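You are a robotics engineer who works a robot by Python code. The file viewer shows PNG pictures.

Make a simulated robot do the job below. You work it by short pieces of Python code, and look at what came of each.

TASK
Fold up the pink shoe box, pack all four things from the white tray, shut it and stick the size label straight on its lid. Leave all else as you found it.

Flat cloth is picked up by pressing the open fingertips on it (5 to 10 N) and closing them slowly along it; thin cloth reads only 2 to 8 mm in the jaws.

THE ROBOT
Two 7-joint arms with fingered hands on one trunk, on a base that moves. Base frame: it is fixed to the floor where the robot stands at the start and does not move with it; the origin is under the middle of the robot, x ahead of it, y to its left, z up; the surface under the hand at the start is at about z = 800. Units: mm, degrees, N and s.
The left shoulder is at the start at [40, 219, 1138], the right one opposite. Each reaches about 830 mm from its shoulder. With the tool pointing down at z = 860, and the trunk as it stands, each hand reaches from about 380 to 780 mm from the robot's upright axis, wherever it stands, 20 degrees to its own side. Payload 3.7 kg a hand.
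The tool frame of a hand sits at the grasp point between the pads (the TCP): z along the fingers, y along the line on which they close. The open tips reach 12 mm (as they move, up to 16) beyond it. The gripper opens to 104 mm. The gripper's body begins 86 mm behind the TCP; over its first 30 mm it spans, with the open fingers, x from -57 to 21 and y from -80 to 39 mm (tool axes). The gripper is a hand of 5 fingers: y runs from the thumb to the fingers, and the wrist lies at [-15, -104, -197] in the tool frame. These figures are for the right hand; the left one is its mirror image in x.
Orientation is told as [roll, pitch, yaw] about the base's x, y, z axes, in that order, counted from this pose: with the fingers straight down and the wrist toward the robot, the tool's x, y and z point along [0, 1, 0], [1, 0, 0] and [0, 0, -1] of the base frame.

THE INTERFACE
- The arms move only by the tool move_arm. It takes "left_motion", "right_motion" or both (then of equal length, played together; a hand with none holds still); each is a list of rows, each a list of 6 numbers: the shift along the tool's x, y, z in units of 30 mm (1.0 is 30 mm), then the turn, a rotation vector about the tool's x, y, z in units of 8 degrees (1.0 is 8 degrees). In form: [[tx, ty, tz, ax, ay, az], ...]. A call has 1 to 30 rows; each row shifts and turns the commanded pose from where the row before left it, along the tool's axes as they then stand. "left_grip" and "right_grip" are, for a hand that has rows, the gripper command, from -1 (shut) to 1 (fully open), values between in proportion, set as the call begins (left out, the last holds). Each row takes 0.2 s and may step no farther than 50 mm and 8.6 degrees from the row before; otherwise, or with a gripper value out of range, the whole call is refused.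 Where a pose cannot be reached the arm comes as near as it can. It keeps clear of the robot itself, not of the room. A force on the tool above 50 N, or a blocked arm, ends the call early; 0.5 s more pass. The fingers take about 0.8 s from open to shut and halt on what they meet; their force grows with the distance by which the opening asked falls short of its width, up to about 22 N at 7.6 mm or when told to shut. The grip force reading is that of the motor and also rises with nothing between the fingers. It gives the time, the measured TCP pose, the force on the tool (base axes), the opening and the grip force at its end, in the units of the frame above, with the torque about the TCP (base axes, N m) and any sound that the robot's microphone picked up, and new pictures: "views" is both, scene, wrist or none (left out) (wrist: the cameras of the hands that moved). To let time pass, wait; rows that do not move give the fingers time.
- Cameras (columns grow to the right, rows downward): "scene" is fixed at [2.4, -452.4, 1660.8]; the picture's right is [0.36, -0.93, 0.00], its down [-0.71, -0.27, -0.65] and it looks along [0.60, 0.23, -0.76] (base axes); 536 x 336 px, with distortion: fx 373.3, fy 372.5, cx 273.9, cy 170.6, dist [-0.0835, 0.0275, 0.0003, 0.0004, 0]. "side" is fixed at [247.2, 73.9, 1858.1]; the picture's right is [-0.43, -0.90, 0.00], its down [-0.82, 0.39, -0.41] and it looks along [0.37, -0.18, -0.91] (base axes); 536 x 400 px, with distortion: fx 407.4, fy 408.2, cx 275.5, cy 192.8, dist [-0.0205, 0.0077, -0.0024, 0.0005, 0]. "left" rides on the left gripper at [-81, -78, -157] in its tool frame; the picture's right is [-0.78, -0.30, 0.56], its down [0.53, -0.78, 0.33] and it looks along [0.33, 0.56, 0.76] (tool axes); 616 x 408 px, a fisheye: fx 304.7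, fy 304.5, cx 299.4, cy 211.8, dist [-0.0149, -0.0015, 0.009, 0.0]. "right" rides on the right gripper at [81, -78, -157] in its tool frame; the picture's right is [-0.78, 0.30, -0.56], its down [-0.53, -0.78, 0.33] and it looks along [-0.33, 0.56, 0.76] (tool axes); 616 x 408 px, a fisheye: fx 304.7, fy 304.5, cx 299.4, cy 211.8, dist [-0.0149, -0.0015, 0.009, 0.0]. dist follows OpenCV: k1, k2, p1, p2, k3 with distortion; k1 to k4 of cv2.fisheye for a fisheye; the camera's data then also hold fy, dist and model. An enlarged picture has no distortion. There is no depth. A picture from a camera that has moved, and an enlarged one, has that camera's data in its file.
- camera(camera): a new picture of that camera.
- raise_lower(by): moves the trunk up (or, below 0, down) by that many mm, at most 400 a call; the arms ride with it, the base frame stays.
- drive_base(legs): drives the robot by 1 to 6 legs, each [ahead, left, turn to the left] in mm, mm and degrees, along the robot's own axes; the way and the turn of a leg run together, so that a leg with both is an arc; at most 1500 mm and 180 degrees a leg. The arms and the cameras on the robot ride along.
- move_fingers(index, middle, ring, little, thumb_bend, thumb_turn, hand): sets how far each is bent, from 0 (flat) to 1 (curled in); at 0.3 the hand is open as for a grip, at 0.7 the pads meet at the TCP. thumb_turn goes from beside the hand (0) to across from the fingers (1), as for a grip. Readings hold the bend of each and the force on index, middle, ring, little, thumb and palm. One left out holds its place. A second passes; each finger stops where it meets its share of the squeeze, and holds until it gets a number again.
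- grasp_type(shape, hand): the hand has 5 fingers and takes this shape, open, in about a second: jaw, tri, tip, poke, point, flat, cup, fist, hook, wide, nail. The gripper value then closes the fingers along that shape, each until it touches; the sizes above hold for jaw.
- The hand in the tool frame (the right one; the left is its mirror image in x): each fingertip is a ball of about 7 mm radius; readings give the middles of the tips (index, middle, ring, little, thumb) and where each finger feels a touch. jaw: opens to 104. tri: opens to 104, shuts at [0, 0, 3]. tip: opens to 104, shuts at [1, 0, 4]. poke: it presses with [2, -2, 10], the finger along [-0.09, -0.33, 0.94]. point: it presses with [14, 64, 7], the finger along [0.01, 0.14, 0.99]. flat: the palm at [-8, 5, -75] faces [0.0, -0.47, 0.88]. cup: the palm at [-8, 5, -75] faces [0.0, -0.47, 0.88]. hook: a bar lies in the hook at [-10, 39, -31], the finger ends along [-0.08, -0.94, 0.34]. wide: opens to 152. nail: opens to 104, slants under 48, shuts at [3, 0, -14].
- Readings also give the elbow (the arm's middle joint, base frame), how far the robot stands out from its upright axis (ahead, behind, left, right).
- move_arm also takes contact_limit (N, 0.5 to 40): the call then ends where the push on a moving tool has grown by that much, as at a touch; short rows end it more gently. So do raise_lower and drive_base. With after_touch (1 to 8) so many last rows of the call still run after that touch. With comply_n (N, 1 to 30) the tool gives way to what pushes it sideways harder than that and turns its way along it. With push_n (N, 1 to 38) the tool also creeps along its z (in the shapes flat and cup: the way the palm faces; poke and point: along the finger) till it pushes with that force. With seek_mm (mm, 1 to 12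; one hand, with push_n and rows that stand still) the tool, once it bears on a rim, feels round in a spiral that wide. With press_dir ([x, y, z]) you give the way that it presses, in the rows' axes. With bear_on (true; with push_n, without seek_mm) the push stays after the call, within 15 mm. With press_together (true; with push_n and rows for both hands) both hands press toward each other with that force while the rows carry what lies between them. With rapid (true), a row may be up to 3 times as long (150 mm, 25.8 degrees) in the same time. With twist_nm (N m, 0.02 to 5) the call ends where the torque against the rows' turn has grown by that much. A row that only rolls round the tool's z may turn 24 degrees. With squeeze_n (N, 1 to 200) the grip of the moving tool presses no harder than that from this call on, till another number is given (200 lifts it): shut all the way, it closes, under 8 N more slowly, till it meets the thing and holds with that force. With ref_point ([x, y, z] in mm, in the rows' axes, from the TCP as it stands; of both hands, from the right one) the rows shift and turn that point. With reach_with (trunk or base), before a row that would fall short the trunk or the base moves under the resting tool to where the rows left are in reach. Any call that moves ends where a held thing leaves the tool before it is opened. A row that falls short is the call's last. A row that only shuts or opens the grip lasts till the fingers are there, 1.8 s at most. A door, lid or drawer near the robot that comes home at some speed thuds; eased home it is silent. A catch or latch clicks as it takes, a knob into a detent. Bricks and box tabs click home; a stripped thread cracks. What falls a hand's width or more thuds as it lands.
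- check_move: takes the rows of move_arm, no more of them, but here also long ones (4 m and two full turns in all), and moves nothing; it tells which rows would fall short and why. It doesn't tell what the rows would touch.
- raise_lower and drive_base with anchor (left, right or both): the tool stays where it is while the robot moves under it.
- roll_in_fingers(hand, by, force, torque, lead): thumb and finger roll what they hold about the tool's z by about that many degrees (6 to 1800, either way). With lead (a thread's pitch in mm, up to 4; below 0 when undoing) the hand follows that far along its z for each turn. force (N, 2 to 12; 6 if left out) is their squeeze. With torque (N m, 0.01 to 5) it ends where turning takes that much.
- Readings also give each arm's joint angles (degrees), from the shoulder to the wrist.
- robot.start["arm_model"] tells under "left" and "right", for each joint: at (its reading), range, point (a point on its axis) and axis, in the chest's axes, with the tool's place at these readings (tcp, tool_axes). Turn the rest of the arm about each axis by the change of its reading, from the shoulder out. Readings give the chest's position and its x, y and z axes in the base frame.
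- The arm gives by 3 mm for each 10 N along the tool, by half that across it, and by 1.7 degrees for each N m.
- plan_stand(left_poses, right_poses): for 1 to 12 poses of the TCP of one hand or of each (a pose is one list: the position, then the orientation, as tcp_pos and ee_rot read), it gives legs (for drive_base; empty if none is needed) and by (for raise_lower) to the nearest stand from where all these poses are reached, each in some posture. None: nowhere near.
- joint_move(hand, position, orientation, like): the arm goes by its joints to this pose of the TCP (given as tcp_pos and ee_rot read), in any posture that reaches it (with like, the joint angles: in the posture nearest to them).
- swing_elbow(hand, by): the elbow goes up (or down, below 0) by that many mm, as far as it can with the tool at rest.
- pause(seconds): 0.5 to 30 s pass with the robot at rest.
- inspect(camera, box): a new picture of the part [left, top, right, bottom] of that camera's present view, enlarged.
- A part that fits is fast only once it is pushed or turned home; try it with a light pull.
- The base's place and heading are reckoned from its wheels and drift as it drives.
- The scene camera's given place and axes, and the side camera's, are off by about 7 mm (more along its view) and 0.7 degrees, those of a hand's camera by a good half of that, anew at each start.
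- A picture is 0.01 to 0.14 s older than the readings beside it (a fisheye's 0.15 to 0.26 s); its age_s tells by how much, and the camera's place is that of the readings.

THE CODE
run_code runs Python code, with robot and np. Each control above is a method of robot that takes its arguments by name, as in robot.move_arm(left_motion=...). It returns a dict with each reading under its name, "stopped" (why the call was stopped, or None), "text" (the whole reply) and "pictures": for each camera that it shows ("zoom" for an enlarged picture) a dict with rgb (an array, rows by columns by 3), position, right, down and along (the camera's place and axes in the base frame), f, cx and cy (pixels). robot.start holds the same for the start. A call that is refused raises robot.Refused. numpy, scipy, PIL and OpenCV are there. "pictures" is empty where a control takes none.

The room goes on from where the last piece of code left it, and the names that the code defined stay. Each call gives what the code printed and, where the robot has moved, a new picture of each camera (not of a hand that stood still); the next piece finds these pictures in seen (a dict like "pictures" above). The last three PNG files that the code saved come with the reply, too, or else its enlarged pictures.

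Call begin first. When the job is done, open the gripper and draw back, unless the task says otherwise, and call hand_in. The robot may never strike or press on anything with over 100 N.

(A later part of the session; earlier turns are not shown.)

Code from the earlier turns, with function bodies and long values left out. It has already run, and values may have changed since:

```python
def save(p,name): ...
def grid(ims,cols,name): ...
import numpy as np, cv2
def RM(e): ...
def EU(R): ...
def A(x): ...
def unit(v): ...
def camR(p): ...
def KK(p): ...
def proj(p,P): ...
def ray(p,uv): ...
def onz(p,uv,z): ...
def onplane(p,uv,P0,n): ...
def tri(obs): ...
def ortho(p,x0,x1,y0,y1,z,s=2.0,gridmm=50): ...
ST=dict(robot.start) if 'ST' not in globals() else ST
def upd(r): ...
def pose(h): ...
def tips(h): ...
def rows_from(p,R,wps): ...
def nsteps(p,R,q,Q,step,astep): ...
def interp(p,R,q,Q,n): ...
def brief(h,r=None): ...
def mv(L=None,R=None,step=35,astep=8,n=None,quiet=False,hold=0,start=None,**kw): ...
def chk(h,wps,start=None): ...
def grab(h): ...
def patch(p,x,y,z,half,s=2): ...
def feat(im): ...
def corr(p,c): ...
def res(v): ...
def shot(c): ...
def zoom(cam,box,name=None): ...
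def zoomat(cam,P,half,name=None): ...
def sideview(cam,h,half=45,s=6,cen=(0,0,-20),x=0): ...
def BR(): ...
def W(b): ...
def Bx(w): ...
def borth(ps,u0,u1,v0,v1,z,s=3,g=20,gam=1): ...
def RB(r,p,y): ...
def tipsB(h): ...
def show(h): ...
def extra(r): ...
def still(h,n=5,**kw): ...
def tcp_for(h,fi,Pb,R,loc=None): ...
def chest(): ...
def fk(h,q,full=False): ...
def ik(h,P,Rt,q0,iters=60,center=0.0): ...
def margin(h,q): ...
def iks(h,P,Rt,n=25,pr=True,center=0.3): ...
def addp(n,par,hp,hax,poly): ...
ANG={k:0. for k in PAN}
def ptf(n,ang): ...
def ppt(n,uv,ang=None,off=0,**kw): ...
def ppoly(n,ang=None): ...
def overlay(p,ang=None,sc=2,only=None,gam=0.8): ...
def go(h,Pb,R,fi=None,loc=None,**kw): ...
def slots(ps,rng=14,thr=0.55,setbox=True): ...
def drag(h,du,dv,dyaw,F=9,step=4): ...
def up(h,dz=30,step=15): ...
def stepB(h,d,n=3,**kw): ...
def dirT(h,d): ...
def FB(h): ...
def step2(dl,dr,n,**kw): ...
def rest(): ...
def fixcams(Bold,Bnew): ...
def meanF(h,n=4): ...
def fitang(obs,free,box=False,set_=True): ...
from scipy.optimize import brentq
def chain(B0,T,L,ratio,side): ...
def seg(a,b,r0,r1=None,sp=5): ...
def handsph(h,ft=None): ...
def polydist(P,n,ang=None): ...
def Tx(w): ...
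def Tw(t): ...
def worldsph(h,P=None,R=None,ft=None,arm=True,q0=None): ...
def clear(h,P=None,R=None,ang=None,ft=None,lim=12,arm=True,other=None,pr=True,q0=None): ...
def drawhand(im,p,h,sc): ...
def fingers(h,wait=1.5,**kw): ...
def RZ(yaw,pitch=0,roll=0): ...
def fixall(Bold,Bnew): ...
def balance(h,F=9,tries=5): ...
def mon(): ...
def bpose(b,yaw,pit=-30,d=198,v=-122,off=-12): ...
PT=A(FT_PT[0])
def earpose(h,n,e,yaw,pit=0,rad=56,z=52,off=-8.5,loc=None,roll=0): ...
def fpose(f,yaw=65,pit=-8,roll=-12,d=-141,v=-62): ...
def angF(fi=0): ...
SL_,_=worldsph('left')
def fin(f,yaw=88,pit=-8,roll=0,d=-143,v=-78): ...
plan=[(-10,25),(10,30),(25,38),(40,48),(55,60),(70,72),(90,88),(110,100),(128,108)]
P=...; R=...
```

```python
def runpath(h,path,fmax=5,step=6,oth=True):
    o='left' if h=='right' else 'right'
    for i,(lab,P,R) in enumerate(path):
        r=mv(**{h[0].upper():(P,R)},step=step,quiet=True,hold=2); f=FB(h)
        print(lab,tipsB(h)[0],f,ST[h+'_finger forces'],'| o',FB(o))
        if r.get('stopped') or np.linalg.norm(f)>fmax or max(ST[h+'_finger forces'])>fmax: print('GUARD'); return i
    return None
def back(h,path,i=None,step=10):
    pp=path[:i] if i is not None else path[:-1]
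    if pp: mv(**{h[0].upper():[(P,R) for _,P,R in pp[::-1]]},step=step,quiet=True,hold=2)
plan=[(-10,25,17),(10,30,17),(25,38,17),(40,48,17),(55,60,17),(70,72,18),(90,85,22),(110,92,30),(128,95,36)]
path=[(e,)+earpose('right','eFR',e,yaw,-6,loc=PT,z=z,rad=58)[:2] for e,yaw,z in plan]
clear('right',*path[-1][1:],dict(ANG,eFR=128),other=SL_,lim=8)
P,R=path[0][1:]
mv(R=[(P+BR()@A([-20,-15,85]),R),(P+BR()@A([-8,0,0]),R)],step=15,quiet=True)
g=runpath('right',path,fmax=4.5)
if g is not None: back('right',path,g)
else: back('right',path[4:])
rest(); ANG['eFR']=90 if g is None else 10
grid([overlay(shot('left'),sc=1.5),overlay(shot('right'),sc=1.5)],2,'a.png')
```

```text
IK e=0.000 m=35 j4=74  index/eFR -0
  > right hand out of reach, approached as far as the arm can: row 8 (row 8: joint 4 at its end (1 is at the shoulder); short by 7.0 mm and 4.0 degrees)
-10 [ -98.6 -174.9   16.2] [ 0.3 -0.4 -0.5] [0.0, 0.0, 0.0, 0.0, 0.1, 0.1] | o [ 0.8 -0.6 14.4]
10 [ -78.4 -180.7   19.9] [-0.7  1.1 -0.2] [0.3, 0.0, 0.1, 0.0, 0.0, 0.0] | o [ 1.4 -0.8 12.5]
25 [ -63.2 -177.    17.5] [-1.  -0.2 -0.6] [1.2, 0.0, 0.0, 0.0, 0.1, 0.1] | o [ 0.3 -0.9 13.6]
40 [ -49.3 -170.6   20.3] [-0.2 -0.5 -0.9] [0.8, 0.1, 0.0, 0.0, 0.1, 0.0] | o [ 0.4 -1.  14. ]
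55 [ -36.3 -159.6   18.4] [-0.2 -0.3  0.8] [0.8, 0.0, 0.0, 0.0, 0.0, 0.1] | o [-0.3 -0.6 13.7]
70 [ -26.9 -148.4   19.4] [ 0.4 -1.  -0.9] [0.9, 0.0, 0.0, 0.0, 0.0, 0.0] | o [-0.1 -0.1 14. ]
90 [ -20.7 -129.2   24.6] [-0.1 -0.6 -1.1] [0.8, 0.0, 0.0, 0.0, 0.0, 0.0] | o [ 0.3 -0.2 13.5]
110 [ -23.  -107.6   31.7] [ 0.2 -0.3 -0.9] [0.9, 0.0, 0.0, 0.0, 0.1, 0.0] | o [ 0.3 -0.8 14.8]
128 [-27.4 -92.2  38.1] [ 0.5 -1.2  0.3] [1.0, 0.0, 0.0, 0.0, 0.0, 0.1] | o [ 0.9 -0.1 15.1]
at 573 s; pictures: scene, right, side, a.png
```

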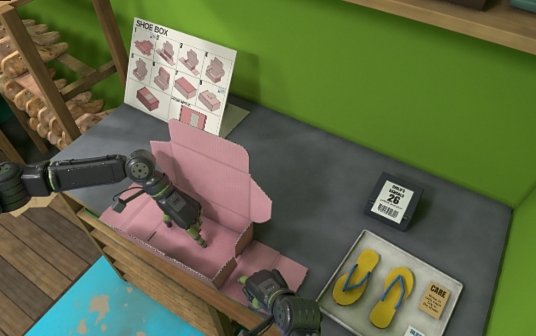

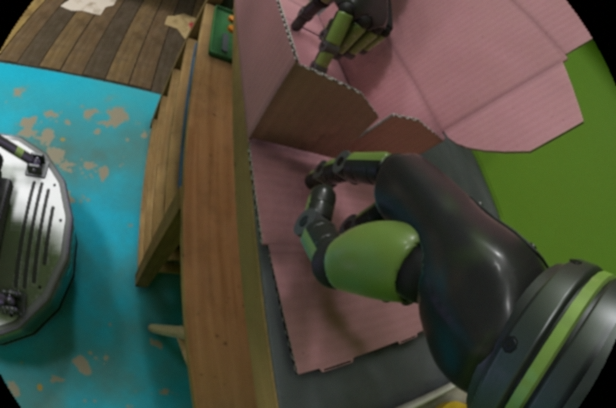

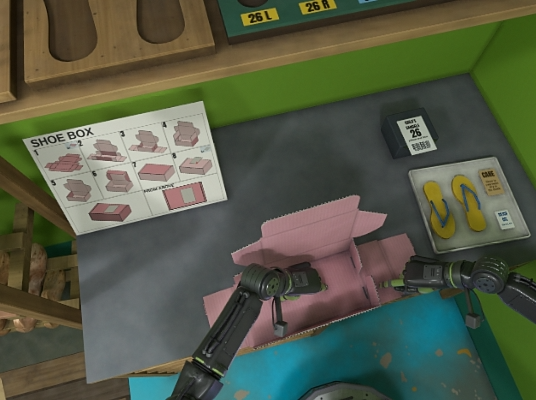

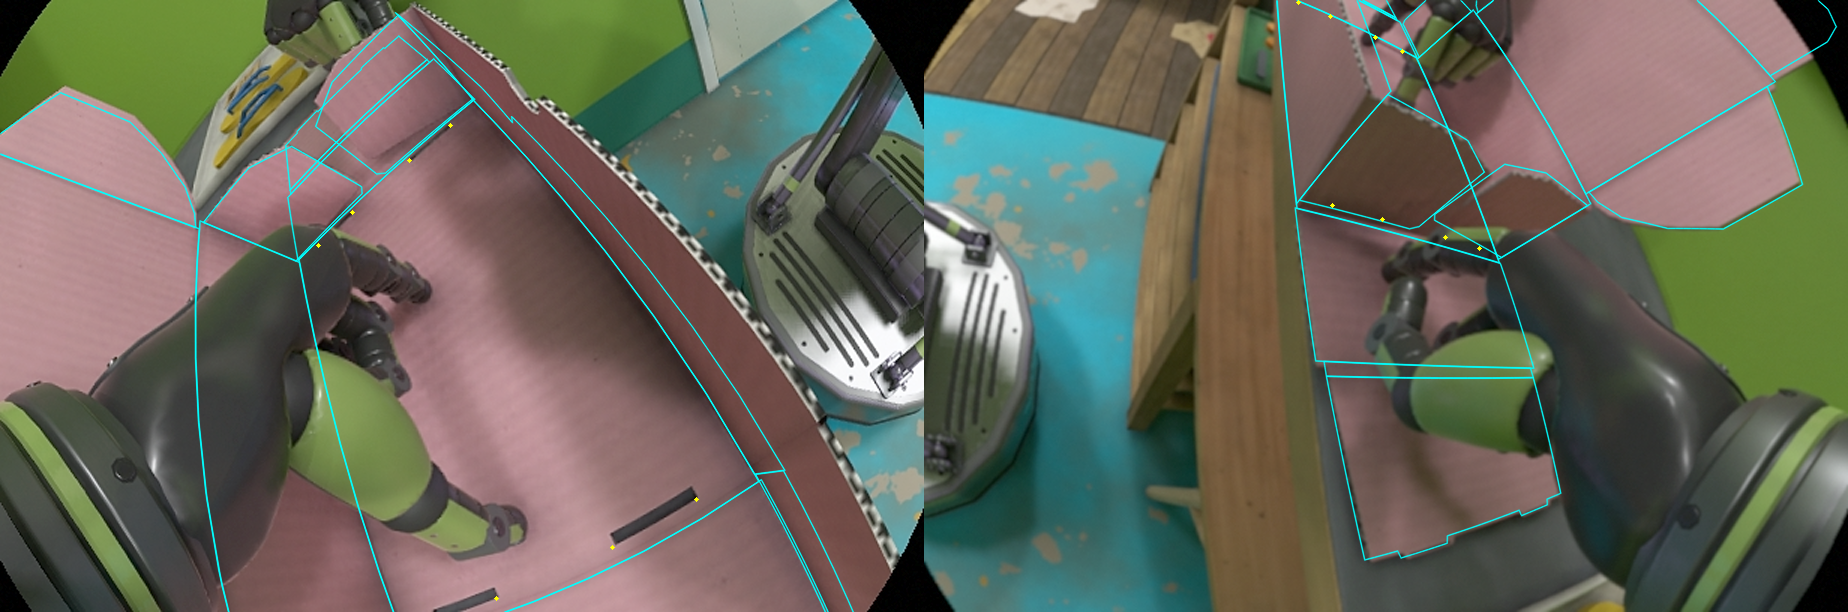

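```python
ANG.update(F=79,eFR=88)
go('right',[-30,-230,120],RZ(70,-6),loc=PT,step=25)
go('left',[7,35,20],pose('left')[1],step=4); go('left',[0,50,120],RZ(-85),step=20); go('left',[-10,290,130],RZ(-60),step=35)
upd(robot.grasp_type(shape='point',hand='left')); upd(robot.grasp_type(shape='tip',hand='right')); still('right',8,right_grip=1); upd(robot.pause(seconds=2))
FT_PTL=ST['left_fingertips']; PTL=A(FT_PTL[0]); FT_TIP_R=ST['right_fingertips']; print(FT_PTL,FT_TIP_R)
RR=RZ(90,-0.5,0); clear('right',W([0,-35,11.5]),RR,lim=15)
go('right',[-5,-40,125],RR,step=30); rest(); slots([shot('left'),shot('right')])
go('right',[0,-35,20],RR,step=15); go('right',[0,-35,14],RR); balance('right',13); show('right')
SR_,_=worldsph('right')
planB=[(-10,88,30),(10,85,30),(30,78,28),(50,70,26),(70,62,24),(90,55,22),(110,50,18),(130,48,14)]
for e,yaw,z in planB:
    P,R,a=earpose('left','eBL',e,-yaw,-8,loc=PTL,z=z,rad=60); print(e,end=' '); clear('left',P,R,a,other=SR_,lim=8)
grid([overlay(shot('left'),sc=1.5),overlay(shot('right'),sc=1.5)],2,'a.png')
```

```text
[[-14.1, 61.4, 0.2], [10.2, -6.4, -56.9], [25.0, -9.6, -62.0], [37.1, -10.2, -67.4], [-18.3, 30.8, -26.3]] [[1.5, 59.2, 2.0], [-9.4, -3.6, -47.2], [-24.3, -7.5, -55.7], [-36.4, -8.4, -62.2], [-0.2, -60.4, 1.4]]
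IK e=0.000 m=43 j4=74  thumb/floor -0 index/floor 1 thumb/table 2 index/table 3 thumb/eBR 10
slots n 7 shift [0.64, 0.04, 0.16] res [0.7 0.6 1.8 0.4 0.2 2.1 2.4 0.8 0.3 0.1 0.1 0.2 0.7 0.4]
{'c': array([ 374.8, -102.7,  800. ]), 'yaw': np.float64(-7.367686420967211)}
  fingers 4.5 thumb 7.7;
right tcpB [ -0.2 -32.7   9.8] rotB [-0.1 -0.2 89.8] FB [-1.1  0.8 11.9] ff [4.4 0.  0.  0.1 7.7 0.1] 
   tipsB [[0.6, 26.5, 8.2], [9.1, -36.5, 57.0], [24.0, -40.5, 65.5], [36.1, -41.5, 72.0], [-0.2, -93.1, 8.2]]
-10 IK e=0.007 m=6 j4=8  index/eBL -3
10 IK e=0.000 m=29 j4=41  index/eBL -2
30 IK e=0.000 m=39 j4=62  index/eBL -1
50 IK e=0.000 m=50 j4=79  index/eBL -1
70 IK e=0.000 m=53 j4=91  index/eBL -1
90 IK e=0.000 m=44 j4=100  index/eBL -1
110 IK e=0.000 m=40 j4=104  index/eBL -0
130 IK e=0.000 m=40 j4=104  index/eBL -0
at 598 s; pictures: scene, right, left, side, a.png
```

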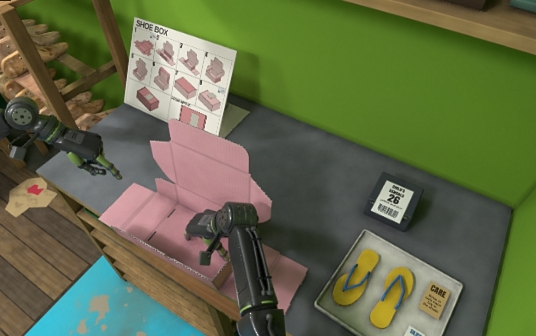

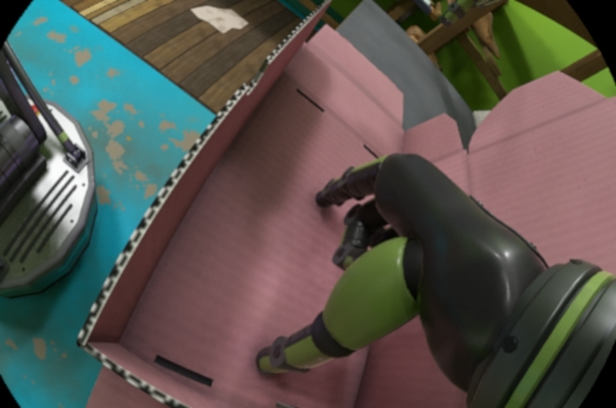

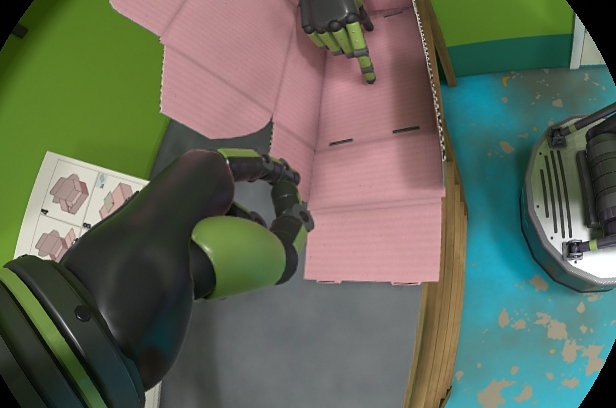

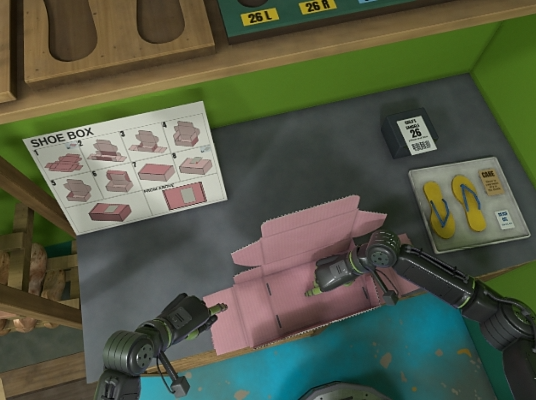

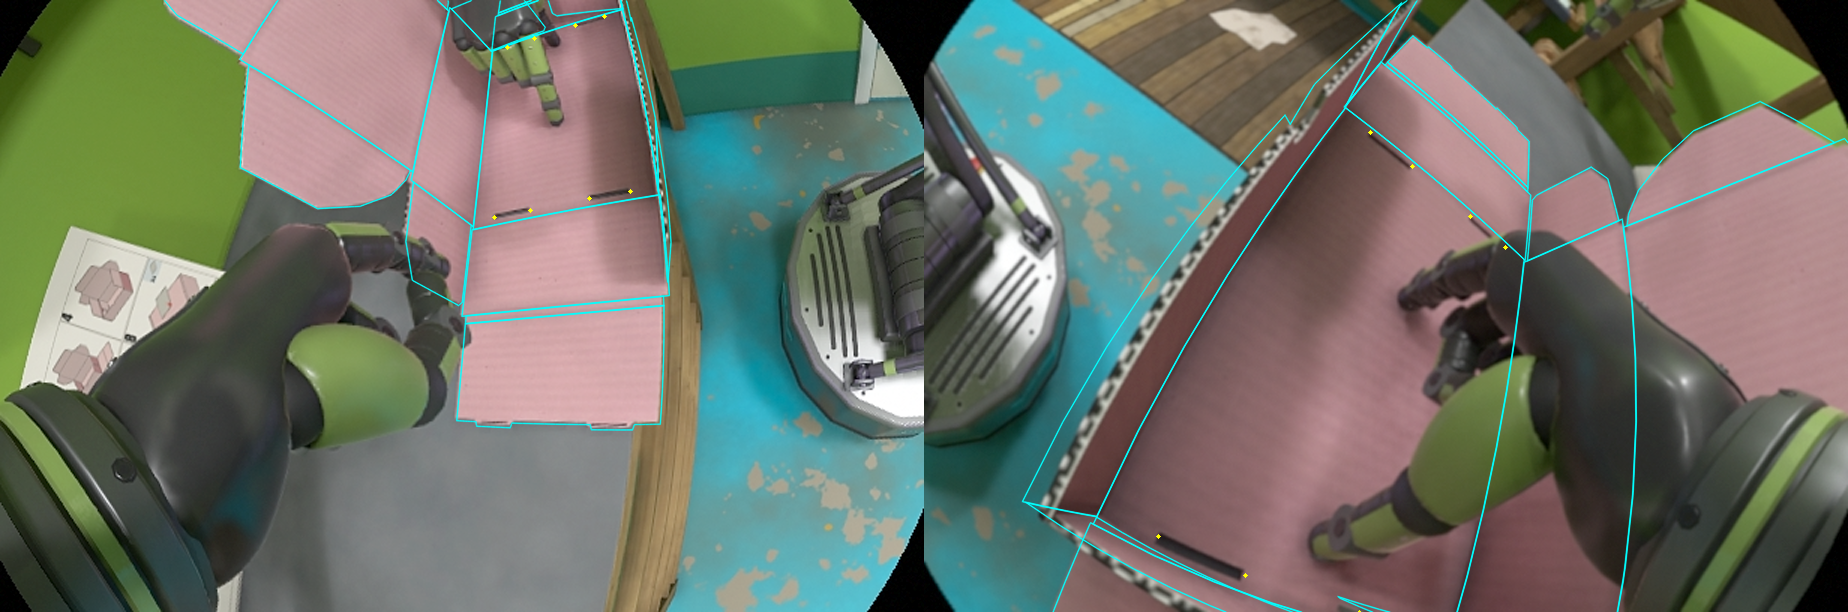

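```python
ANG['F']=83
planB=[(-10,72,30),(10,72,30),(30,70,28),(50,66,26),(70,60,24),(90,55,22),(110,50,18),(130,48,14)]
path=[(e,)+earpose('left','eBL',e,-yaw,-6,loc=PTL,z=z,rad=61)[:2] for e,yaw,z in planB]
for e,P,R in path[:2]: clear('left',P,R,dict(ANG,eBL=e),lim=8)
P,R=path[0][1:]
mv(L=[(P+BR()@A([0,50,70]),R),(P+BR()@A([4,35,0]),R)],step=20,quiet=True)
g=runpath('left',path,fmax=4.5)
if g is not None: back('left',path,g)
else: back('left',path[3:])
rest(); ANG['eBL']=92 if g is None else 10
grid([overlay(shot('left'),sc=1.5),overlay(shot('right'),sc=1.5)],2,'a.png')
planF=[(-10,30,20),(10,32,20),(25,38,20),(40,48,20),(55,60,20),(70,72,20),(90,82,20),(110,86,17),(128,86,14)]
for e,yaw,z in planF:
    P,R,a=earpose('left','eFL',e,-yaw,-6,loc=PTL,z=z,rad=58); print(e,end=' '); clear('left',P,R,a,other=SR_,lim=8)
```

```text
IK e=0.000 m=40 j4=54  index/eBL -3
IK e=0.000 m=42 j4=62  index/eBL -2
-10 [101.5 180.7  28.7] [ 0.4 -0.3  0.1] [0.0, 0.0, 0.0, 0.0, 0.1, 0.0] | o [-0.2  0.8 14.2]
10 [ 78.  181.5  31.5] [ 1.4 -0.1  0.5] [0.5, 0.0, 0.0, 0.1, 0.0, 0.0] | o [ 0.1 -0.7 13.6]
30 [ 57.1 175.   28.9] [ 1.5  0.6 -0.5] [0.8, 0.0, 0.1, 0.0, 0.1, 0.1] | o [-0.9 -1.2 14. ]
50 [ 42.3 166.2  31.7] [ 1.1 -0.3  0.2] [0.9, 0.1, 0.1, 0.0, 0.0, 0.0] | o [ 1.2 -0.2 12.5]
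70 [ 27.9 148.2  31.9] [-0.3  0.8  0.6] [0.9, 0.1, 0.0, 0.0, 0.0, 0.1] | o [ 1.1  1.8 12.9]
90 [ 19.8 127.5  27.9] [-0.1  0.6 -0.2] [0.7, 0.1, 0.0, 0.0, 0.1, 0.0] | o [ 0.9  1.2 13.7]
110 [ 22.6 106.2  26.3] [-0.1  1.  -0.5] [0.7, 0.0, 0.0, 0.0, 0.0, 0.0] | o [ 1.4  0.7 13.3]
130 [28.2 87.2 19.4] [-0.8  0.7 -0.9] [0.9, 0.0, 0.0, 0.1, 0.0, 0.0] | o [ 0.4  0.1 13.3]
-10 IK e=0.000 m=7 j4=137  index/eFL -4
10 IK e=0.000 m=12 j4=132  index/eFL -5
25 IK e=0.000 m=17 j4=127  index/eFL -5
40 IK e=0.000 m=26 j4=118  index/eFL -4
55 IK e=0.000 m=36 j4=108  index/eFL -4
70 IK e=0.000 m=47 j4=97  index/eFL -3
90 IK e=0.000 m=47 j4=88  index/eFL -2
110 IK e=0.000 m=45 j4=86  index/eFL -1
128 IK e=0.000 m=47 j4=88  index/eFL -0
at 620 s; pictures: scene, right, left, side, a.png
```

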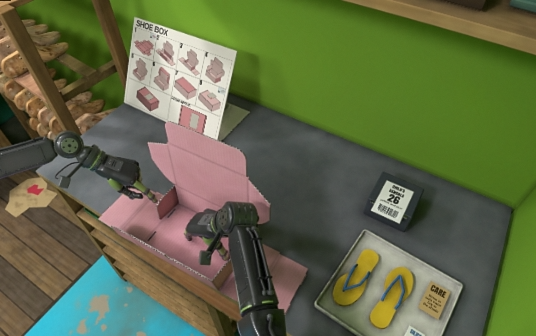

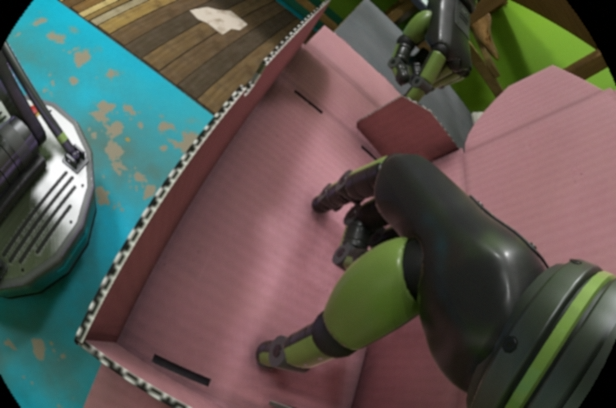

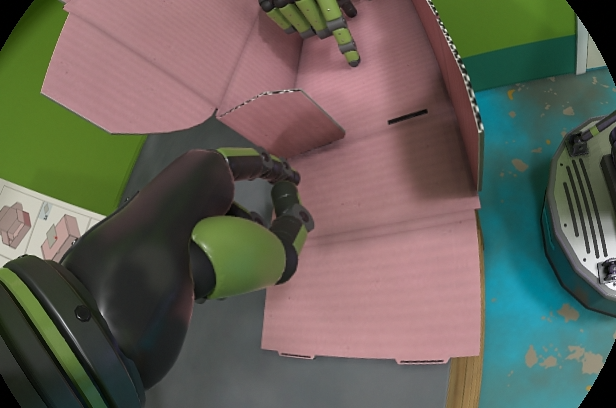

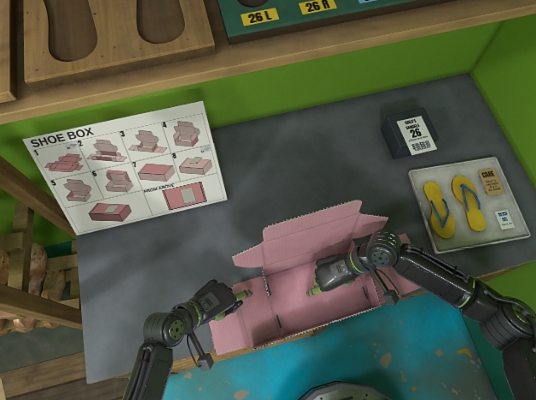

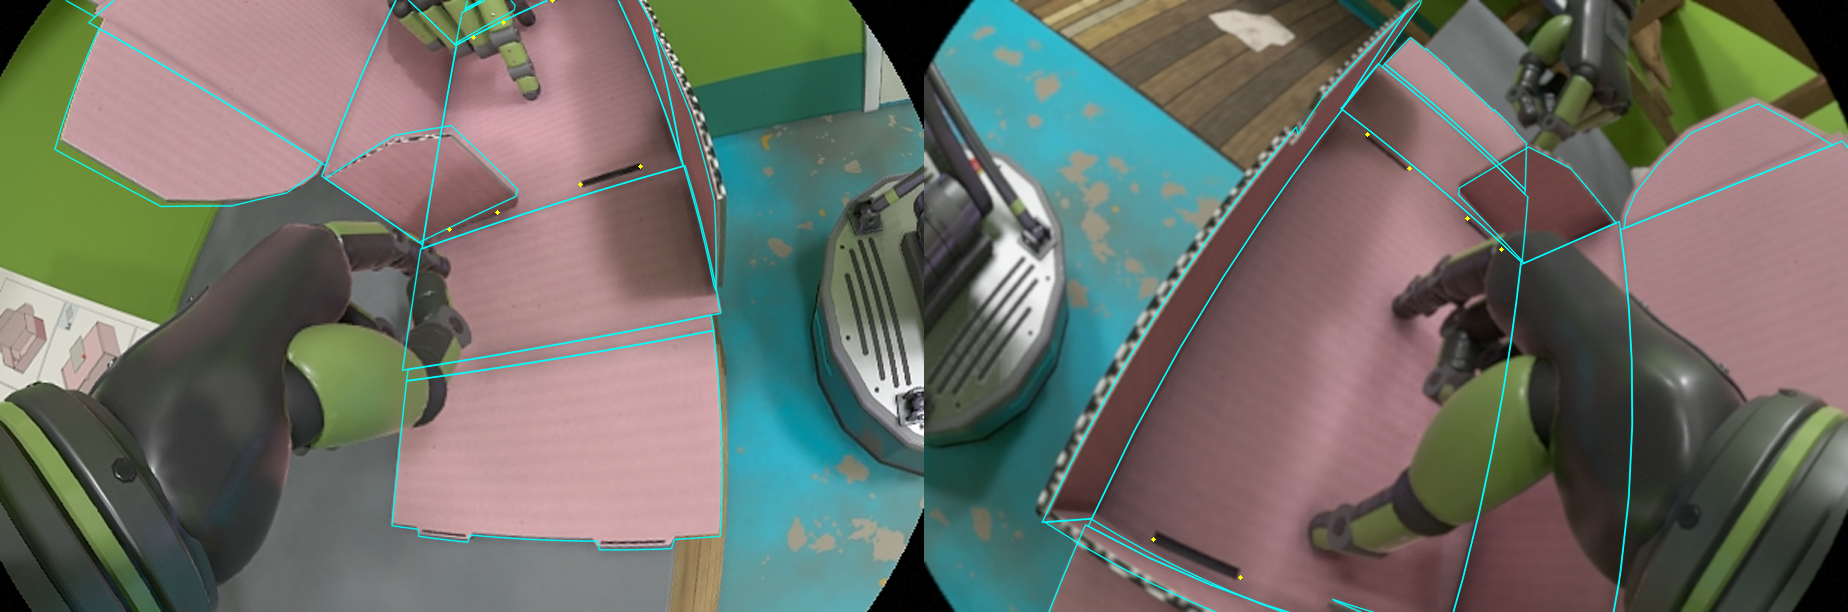

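```python
ANG.update(B=86.5,F=82)
planF=[(-10,40,22),(10,42,22),(25,46,22),(40,52,22),(55,62,22),(70,72,21),(90,82,19),(110,86,16),(130,86,12)]
path=[(e,)+earpose('left','eFL',e,-yaw,-14,loc=PTL,z=z,rad=58)[:2] for e,yaw,z in planF]
for e,P,R in path[::2]: clear('left',P,R,dict(ANG,eFL=e),lim=8)
P,R=path[0][1:]
go('left',[10,215,110],RZ(-60,-8),loc=PTL,step=25)
go('left',[-105,235,100],RZ(-48,-12),loc=PTL,step=25)
go('left',[-108,215,25],R,loc=PTL,step=15,contact_limit=4)
g=runpath('left',path,fmax=4.5)
if g is not None: back('left',path,g)
else: back('left',path[4:])
rest(); ANG['eFL']=92 if g is None else 10
grid([overlay(shot('left'),sc=1.5),overlay(shot('right'),sc=1.5)],2,'a.png')
```

```text
IK e=0.000 m=14 j4=130  index/eFL -3
IK e=0.000 m=23 j4=121  index/eFL -2
IK e=0.000 m=39 j4=105  index/eFL -1
IK e=0.000 m=47 j4=85  index/eFL -0
IK e=0.000 m=47 j4=85  index/eFL -0
-10 [-100.9  175.    21.5] [-0.4  0.5 -0.8] [0.0, 0.1, 0.1, 0.1, 0.1, 0.0] | o [ 2.8  0.7 12.1]
10 [-77.7 180.6  23.3] [-0.6  0.1  0.1] [0.7, 0.1, 0.1, 0.0, 0.0, 0.1] | o [ 2.3  0.7 13.7]
25 [-63.9 175.5  26.9] [-1.   1.  -0.8] [1.1, 0.0, 0.0, 0.1, 0.0, 0.0] | o [ 0.9  1.2 14. ]
40 [-51.8 171.1  28. ] [-1.   0.4 -0.2] [1.1, 0.1, 0.0, 0.1, 0.1, 0.0] | o [ 1.6 -0.5 14.6]
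55 [-37.  159.1  29.6] [-0.5 -0.2 -0.4] [1.0, 0.1, 0.0, 0.0, 0.1, 0.0] | o [ 0.8  1.  14.6]
70 [-32.  146.3  30.5] [-0.8  0.4 -0.7] [0.8, 0.0, 0.0, 0.0, 0.0, 0.0] | o [ 0.7  0.4 13.1]
90 [-22.4 128.5  28.1] [0.5 0.4 0. ] [1.0, 0.0, 0.0, 0.1, 0.0, 0.0] | o [ 0.8  0.5 13.5]
110 [-21.6 109.6  26.6] [-0.2  1.2 -0.2] [0.7, 0.0, 0.1, 0.0, 0.0, 0.0] | o [ 1.9 -0.7 11.8]
130 [-32.6  89.5  20.8] [ 1.5  0.5 -0.1] [1.0, 0.0, 0.1, 0.0, 0.0, 0.1] | o [ 1.2 -0.4 11.8]
at 648 s; pictures: scene, left, side, a.png
```

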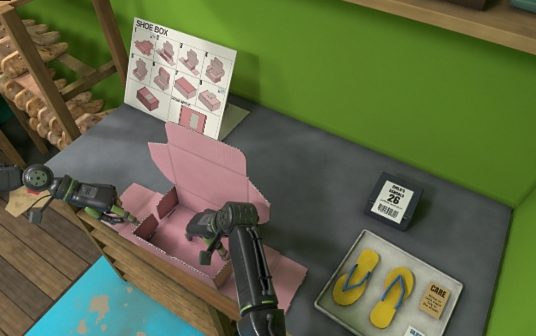

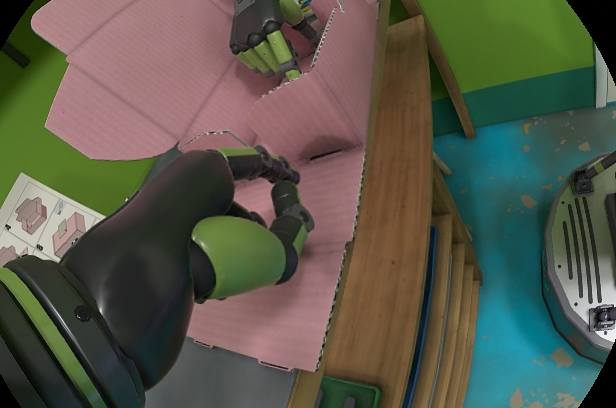

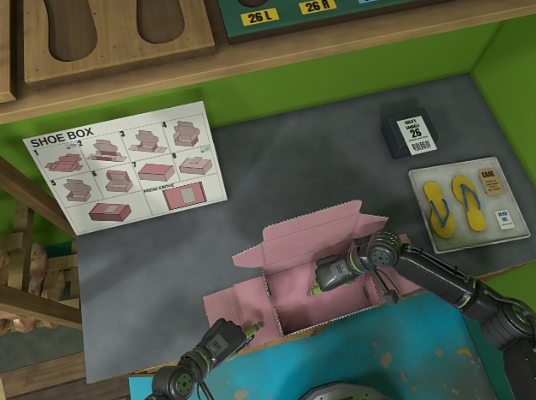

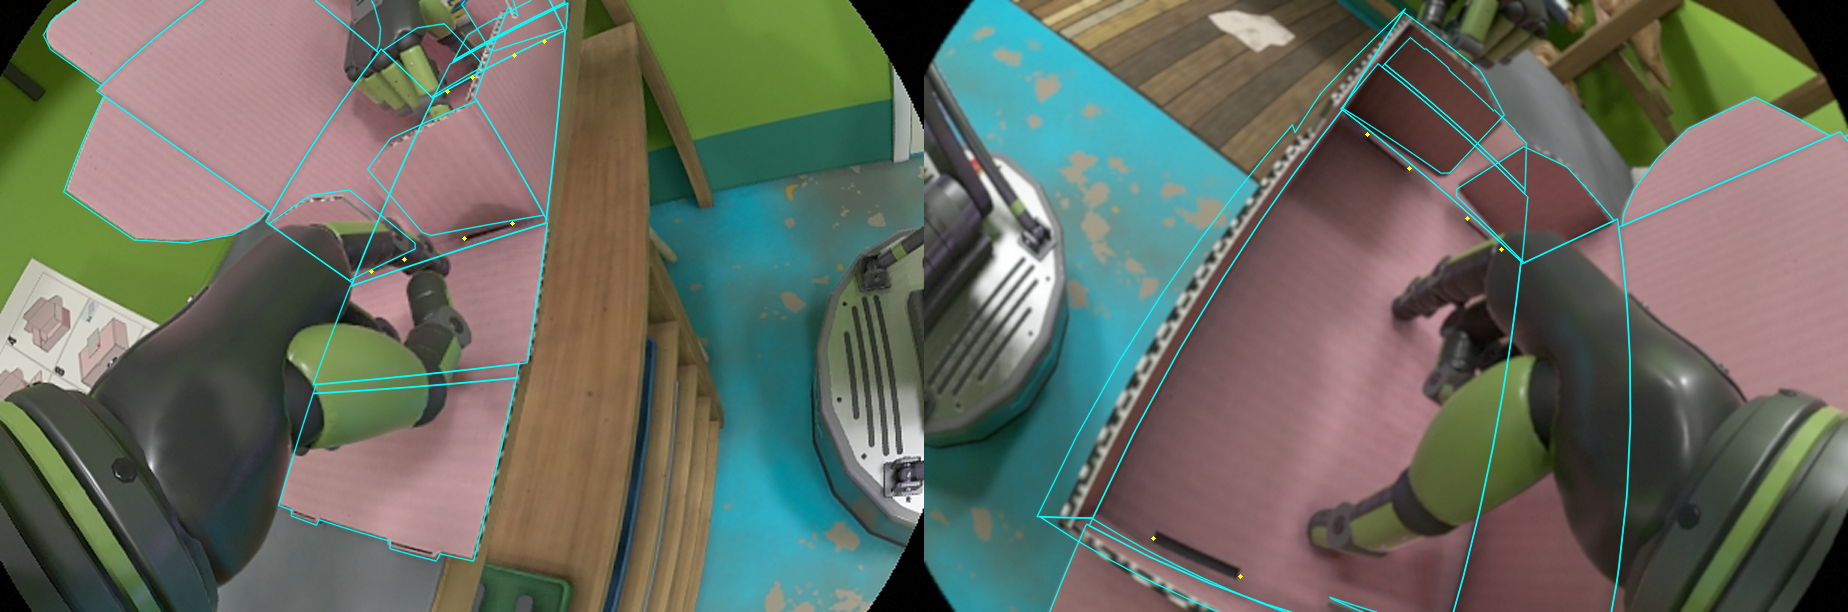

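```python
ANG['F']=87
go('left',[-40,260,130],RZ(-40,-5),loc=PTL,step=25)
go('right',[0,-33,17],pose('right')[1],step=4); still('right',5,right_grip=0.45); print(ST['right_fingertips'])
clear('right',W([0,-55,12]),RZ(90),lim=12)
go('right',[0,-55,18],RZ(90),step=8); balance('right',13); show('right')
upd(robot.grasp_type(shape='nail',hand='left')); still('left',8,left_grip=-0.15); upd(robot.pause(seconds=1)); FT_TH_L=fingers('left',index=0.93); print(FT_TH_L)
for v in (-280,-200,0,200,280):
    u=brentq(lambda u:Tx(W([u,v,0]))[0]+165,-200,200); print(v,'edge u %.0f'%u)
rest(); slots([shot('left'),shot('right')])
save(borth([zoomat('left',W([-60,230,0]),130)],-130,20,130,330,0.5,4,10),'a.png')
```

```text
[[0.7, 33.1, 4.8], [-8.7, -4.1, -55.7], [-24.5, -7.6, -62.3], [-36.5, -7.7, -68.2], [0.0, -33.8, 2.8]]
IK e=0.000 m=43 j4=74  index/floor -2 thumb/floor -1 index/table 0 thumb/table 2
STOPPED: stopped in row 2 (right hand): the held thing left the tool; the commanded pose is now the measured one
  fingers 4.7 thumb 8.6;
right tcpB [  0.2 -53.3  13.6] rotB [-0.3 -0.2 90.2] FB [-1.1 -1.4 13.6] ff [4.6 0.1 0.  0.  8.6 0. ] 
   tipsB [[0.4, -9.3, 11.4], [9.0, -56.3, 61.0], [25.1, -60.5, 67.5], [36.4, -61.2, 76.3], [0.6, -100.2, 10.5]]
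[[-4.9, -14.1, -44.4], [9.4, -4.1, -46.5], [25.5, -7.1, -55.8], [35.8, -8.1, -61.7], [-1.1, -30.3, -15.0]]
-280 edge u -86
-200 edge u -81
0 edge u -71
200 edge u -60
280 edge u -56
slots n 4 shift [1.36, -0.74, 0.69] res [0.2 0.8 0.2 0.2 0.  0.5 0.  0.5]
{'c': array([ 376.1, -103.6,  800. ]), 'yaw': np.float64(-6.681499435043267)}
at 665 s; pictures: scene, right, left, side, a.png
```

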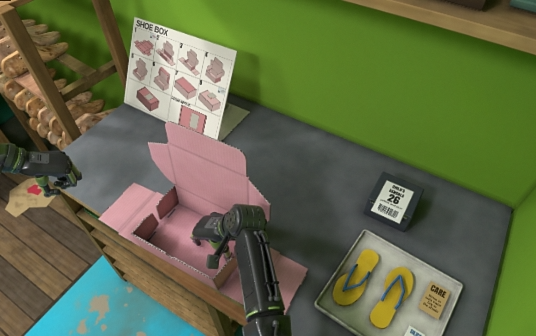

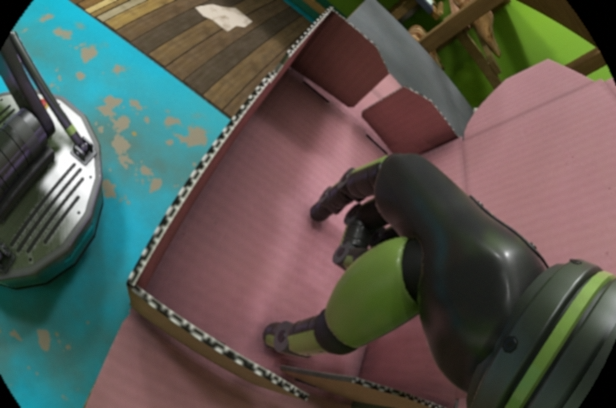

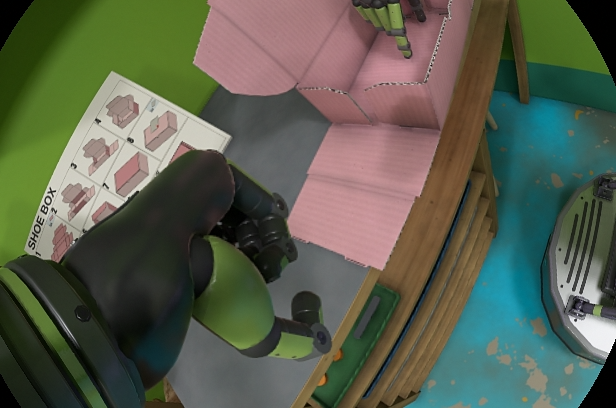

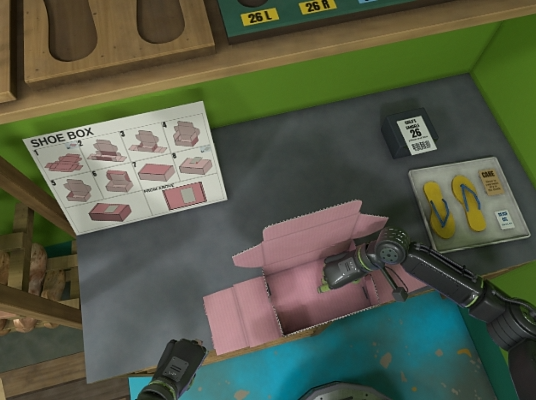

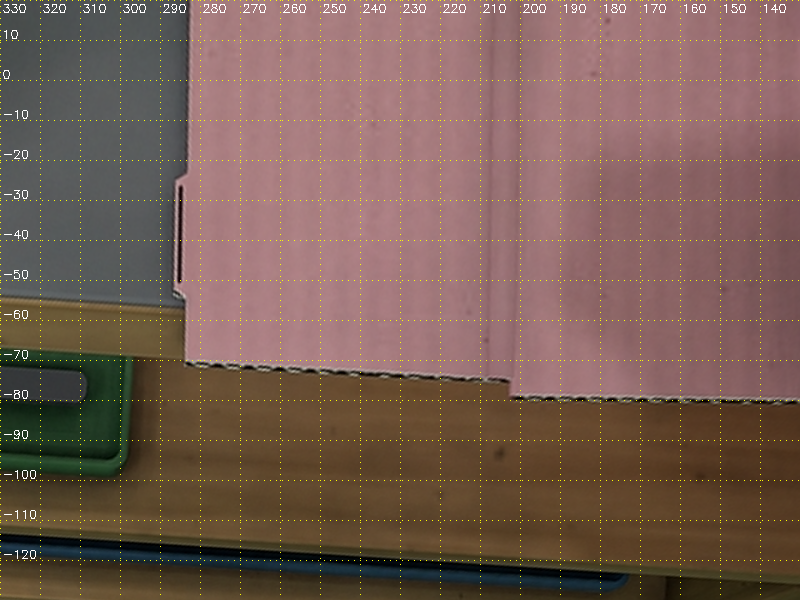

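```python
FT_TH_L=fingers('left',wait=3.5,index=0.05,middle=0.05,ring=0.05,little=0.05); print(FT_TH_L); TH_L=A(FT_TH_L[4])
SR_,_=worldsph('right')
def sidepose(h,A_,el,u,vv,yaw,pit,loc,roll=0,off=-8.5):
    k='L' if h=='left' else 'R'; sv=1 if k=='L' else -1
    a=dict(ANG); a['S'+k]=A_; a['s'+k]=el; a['i'+k]=el; R=RZ(yaw,pit,roll)
    return tcp_for(h,4,ppt('i'+k,(u,sv*vv),a,off=off),R,loc),R,a
planS=[(-1,0,-66,270),(5,2,-65,270),(12,5,-62,270),(22,7,-59,268),(35,8,-59,266),(50,8,-59,266),(65,8,-59,266),(78,8,-59,266),(88,8,-59,266)]
path=[]
for A_,el,u,vv in planS:
    P,R,a=sidepose('left',A_,el,u,vv,22,-20,TH_L); path.append((A_,P,R)); print(A_,end=' '); clear('left',P,R,a,other=SR_,lim=8)
```

```text
[[-10.9, 90.6, -18.3], [10.4, 85.7, -7.0], [29.7, 79.2, -11.0], [49.5, 62.4, -26.7], [-1.1, -30.3, -15.0]]
-1 IK e=0.000 m=22 j4=122  thumb/iL -0 thumb/table 4
5 IK e=0.000 m=19 j4=125  thumb/iL -1 thumb/table 7
12 IK e=0.000 m=17 j4=127  thumb/iL -3
22 IK e=0.000 m=15 j4=129  thumb/iL -5
35 IK e=0.000 m=13 j4=131  thumb/iL -6
50 IK e=0.000 m=12 j4=132  thumb/iL -7
65 IK e=0.000 m=6 j4=131  thumb/iL -7
78 IK e=0.000 m=2 j4=129  thumb/iL -7
88 IK e=0.001 m=0 j4=127  thumb/iL -7
at 670 s; pictures: scene, right, left, side
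```

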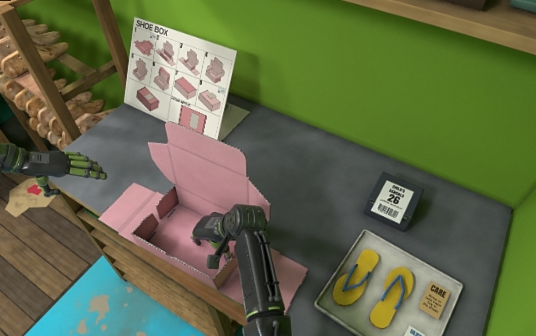

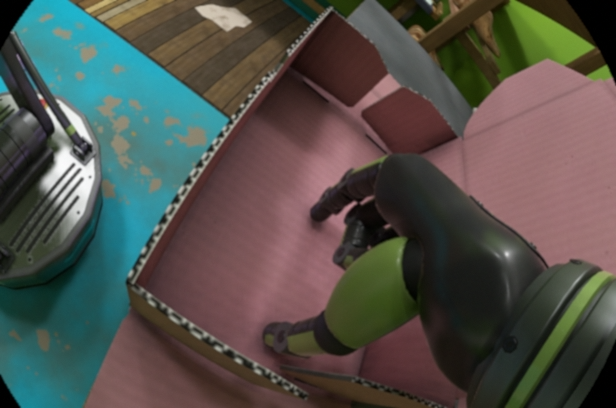

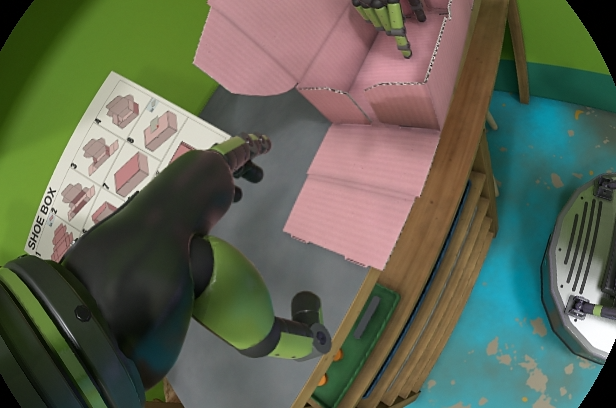

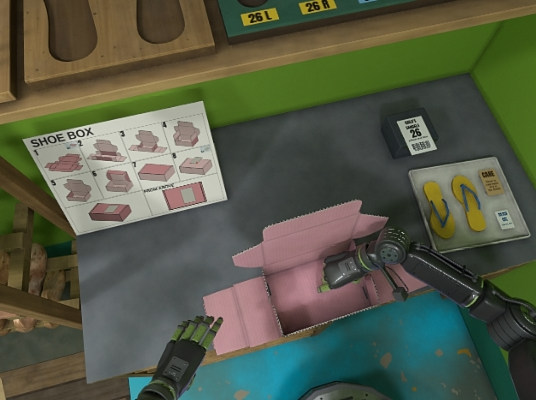

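```python
planS=[(-1,0,-66,270,20),(5,2,-65,270,20),(12,5,-62,270,16),(22,7,-59,268,12),(35,8,-58,266,5),(50,8,-57,266,-5),(65,8,-55,266,-15),(78,8,-55,266,-22),(88,8,-55,266,-25)]
path=[]
for A_,el,u,vv,yaw in planS:
    P,R,a=sidepose('left',A_,el,u,vv,yaw,-20,TH_L); path.append((A_,P,R)); print(A_,end=' '); clear('left',P,R,a,other=SR_,lim=8)
R=path[0][2]
go('left',[-92,272,70],R,loc=TH_L,step=25); go('left',[-90,272,-13],R,loc=TH_L,step=12,contact_limit=4); go('left',[-67,271,-13],R,loc=TH_L,step=5,contact_limit=3); show('left')
def runpath(h,path,fmax=5,step=6,fi=0):
    o='left' if h=='right' else 'right'
    for i,(lab,P,R) in enumerate(path):
        r=mv(**{h[0].upper():(P,R)},step=step,quiet=True,hold=2); f=FB(h)
        print(lab,tipsB(h)[fi],f,ST[h+'_finger forces'],'| o',FB(o))
        if r.get('stopped') or np.linalg.norm(f)>fmax or max(ST[h+'_finger forces'])>fmax: print('GUARD'); return i
    return None
g=runpath('left',path[:4],fmax=4.5,step=4,fi=4)
rest(); ANG.update(SL=22,sL=7,iL=7)
grid([overlay(shot('left'),sc=1.5),overlay(shot('right'),sc=1.5)],2,'a.png')
```

```text
-1 IK e=0.000 m=22 j4=122  thumb/iL -0 thumb/table 4
5 IK e=0.000 m=19 j4=125  thumb/iL -1 thumb/table 7
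12 IK e=0.000 m=17 j4=127  thumb/iL -2
22 IK e=0.000 m=14 j4=130  thumb/iL -3
35 IK e=0.000 m=12 j4=132  thumb/iL -2
50 IK e=0.000 m=11 j4=133  thumb/iL -1 middle/iL 2
65 IK e=0.000 m=12 j4=132  thumb/iL 0 ring/iL 6
78 IK e=0.000 m=13 j4=131  thumb/iL 0 ring/iL 5
88 IK e=0.000 m=14 j4=130  thumb/iL 0 ring/iL 8
left tcpB [-37.4 284.  -17.6] rotB [  0.4 -20.   19.9] FB [0.9 0.  0.1] ff [0.  0.1 0.  0.  0.  0.1] 
   tipsB [[40.6, 300.4, 30.5], [43.7, 323.4, 27.8], [27.1, 340.7, 30.7], [0.1, 351.9, 38.8], [-68.6, 271.4, -13.9]]
-1 [-65.3 268.5  -8.5] [ 0.7 -0.2 -1. ] [0.0, 0.1, 0.0, 0.1, 0.1, 0.0] | o [ 0.1  0.2 13.3]
5 [-65.  272.2   9.2] [-0.9  0.4 -0.6] [0.1, 0.1, 0.0, 0.1, 0.4, 0.0] | o [ 0.4  0.2 12.8]
12 [-62.7 267.5  37.3] [-0.3  0.6 -0.8] [0.0, 0.0, 0.0, 0.0, 0.7, 0.0] | o [-0.2 -0.4 13.6]
22 [-58.8 254.7  60.7] [-0.5 -0.2 -0.6] [0.0, 0.0, 0.0, 0.0, 0.9, 0.0] | o [-0.   0.4 12.4]
at 685 s; pictures: scene, left, side, a.png
```

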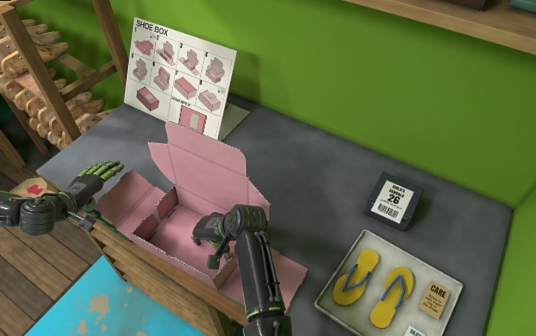

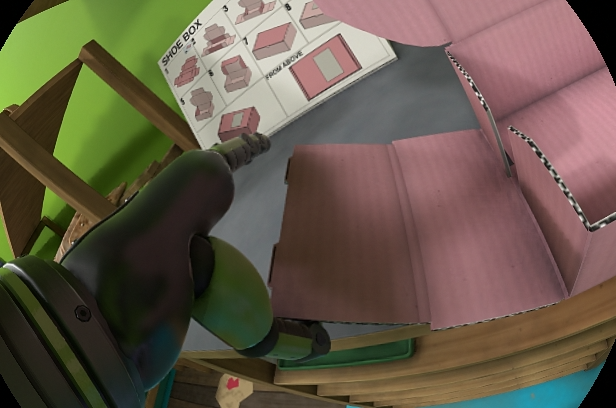

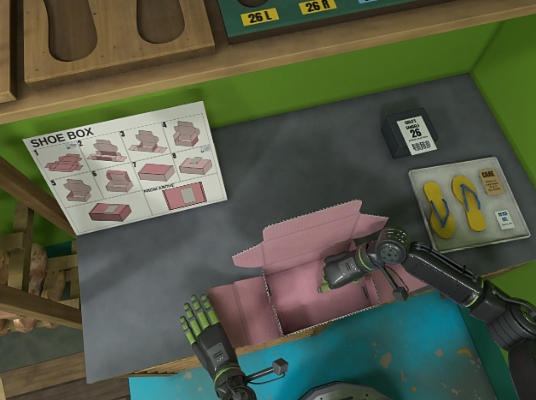

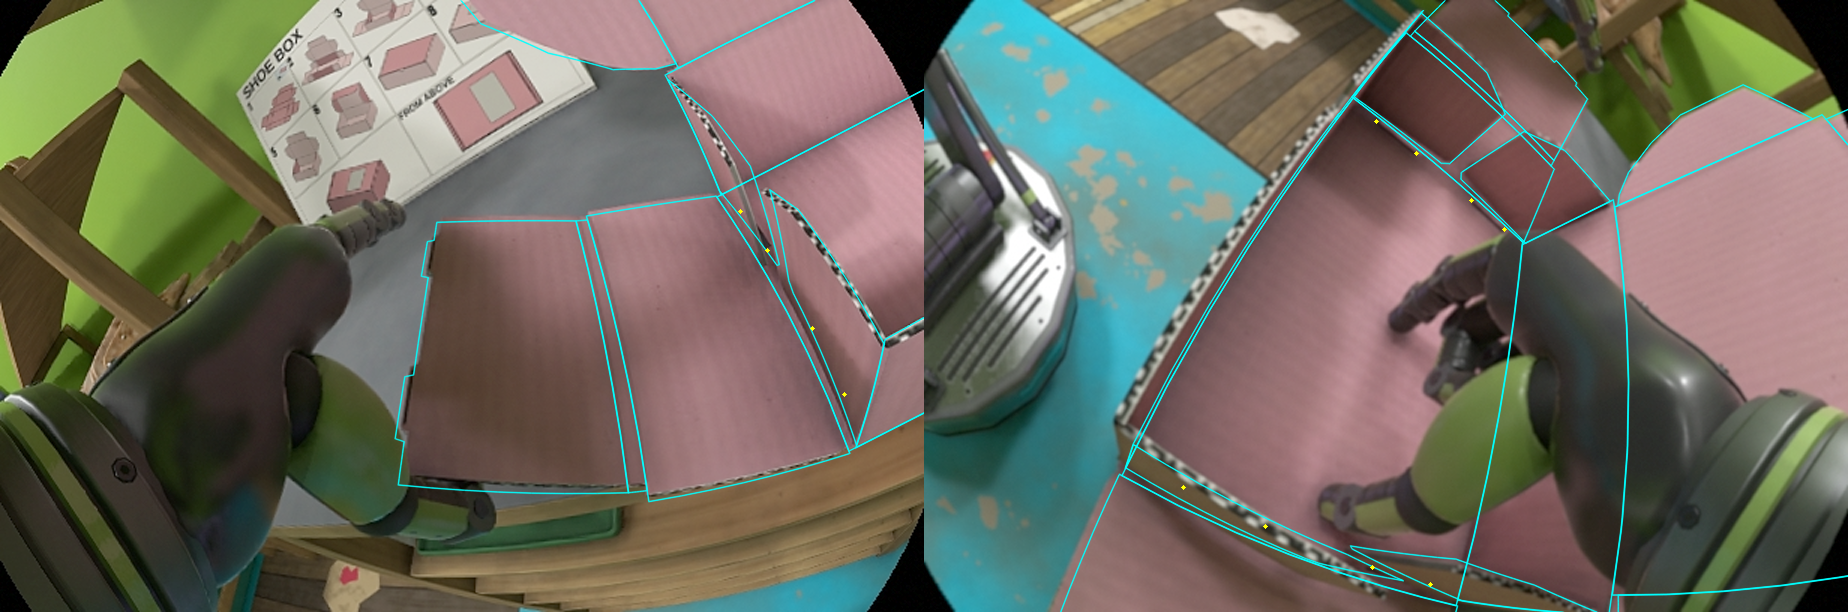

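```python
g=runpath('left',path[4:],fmax=4.5,step=6,fi=4)
rest(); ANG.update(SL=88,sL=8,iL=8)
grid([overlay(shot('left'),sc=1.5),overlay(shot('right'),sc=1.5)],2,'a.png')
```

```text
35 [-58.9 234.8  92.1] [-0.8  1.  -0.8] [0.1, 0.1, 0.1, 0.0, 0.9, 0.0] | o [-0.8  0.1 12.5]
50 [-55.5 209.3 114.6] [-0.5  0.9 -0.1] [0.0, 0.0, 0.0, 0.1, 1.0, 0.1] | o [-0.2 -1.  13.2]
65 [-55.  175.3 134.5] [-0.3  1.4 -0.5] [0.0, 0.1, 0.0, 0.1, 0.6, 0.1] | o [ 0.1  1.  12.8]
78 [-55.1 145.  141.5] [-0.7  0.1 -0.9] [0.0, 0.1, 0.0, 0.1, 0.8, 0.1] | o [ 0.8 -0.4 12.4]
88 [-54.  120.  144.6] [-0.   0.9  0.3] [0.0, 0.0, 0.1, 0.0, 0.8, 0.0] | o [ 0.2 -0.3 13.8]
at 696 s; pictures: scene, left, side, a.png
```

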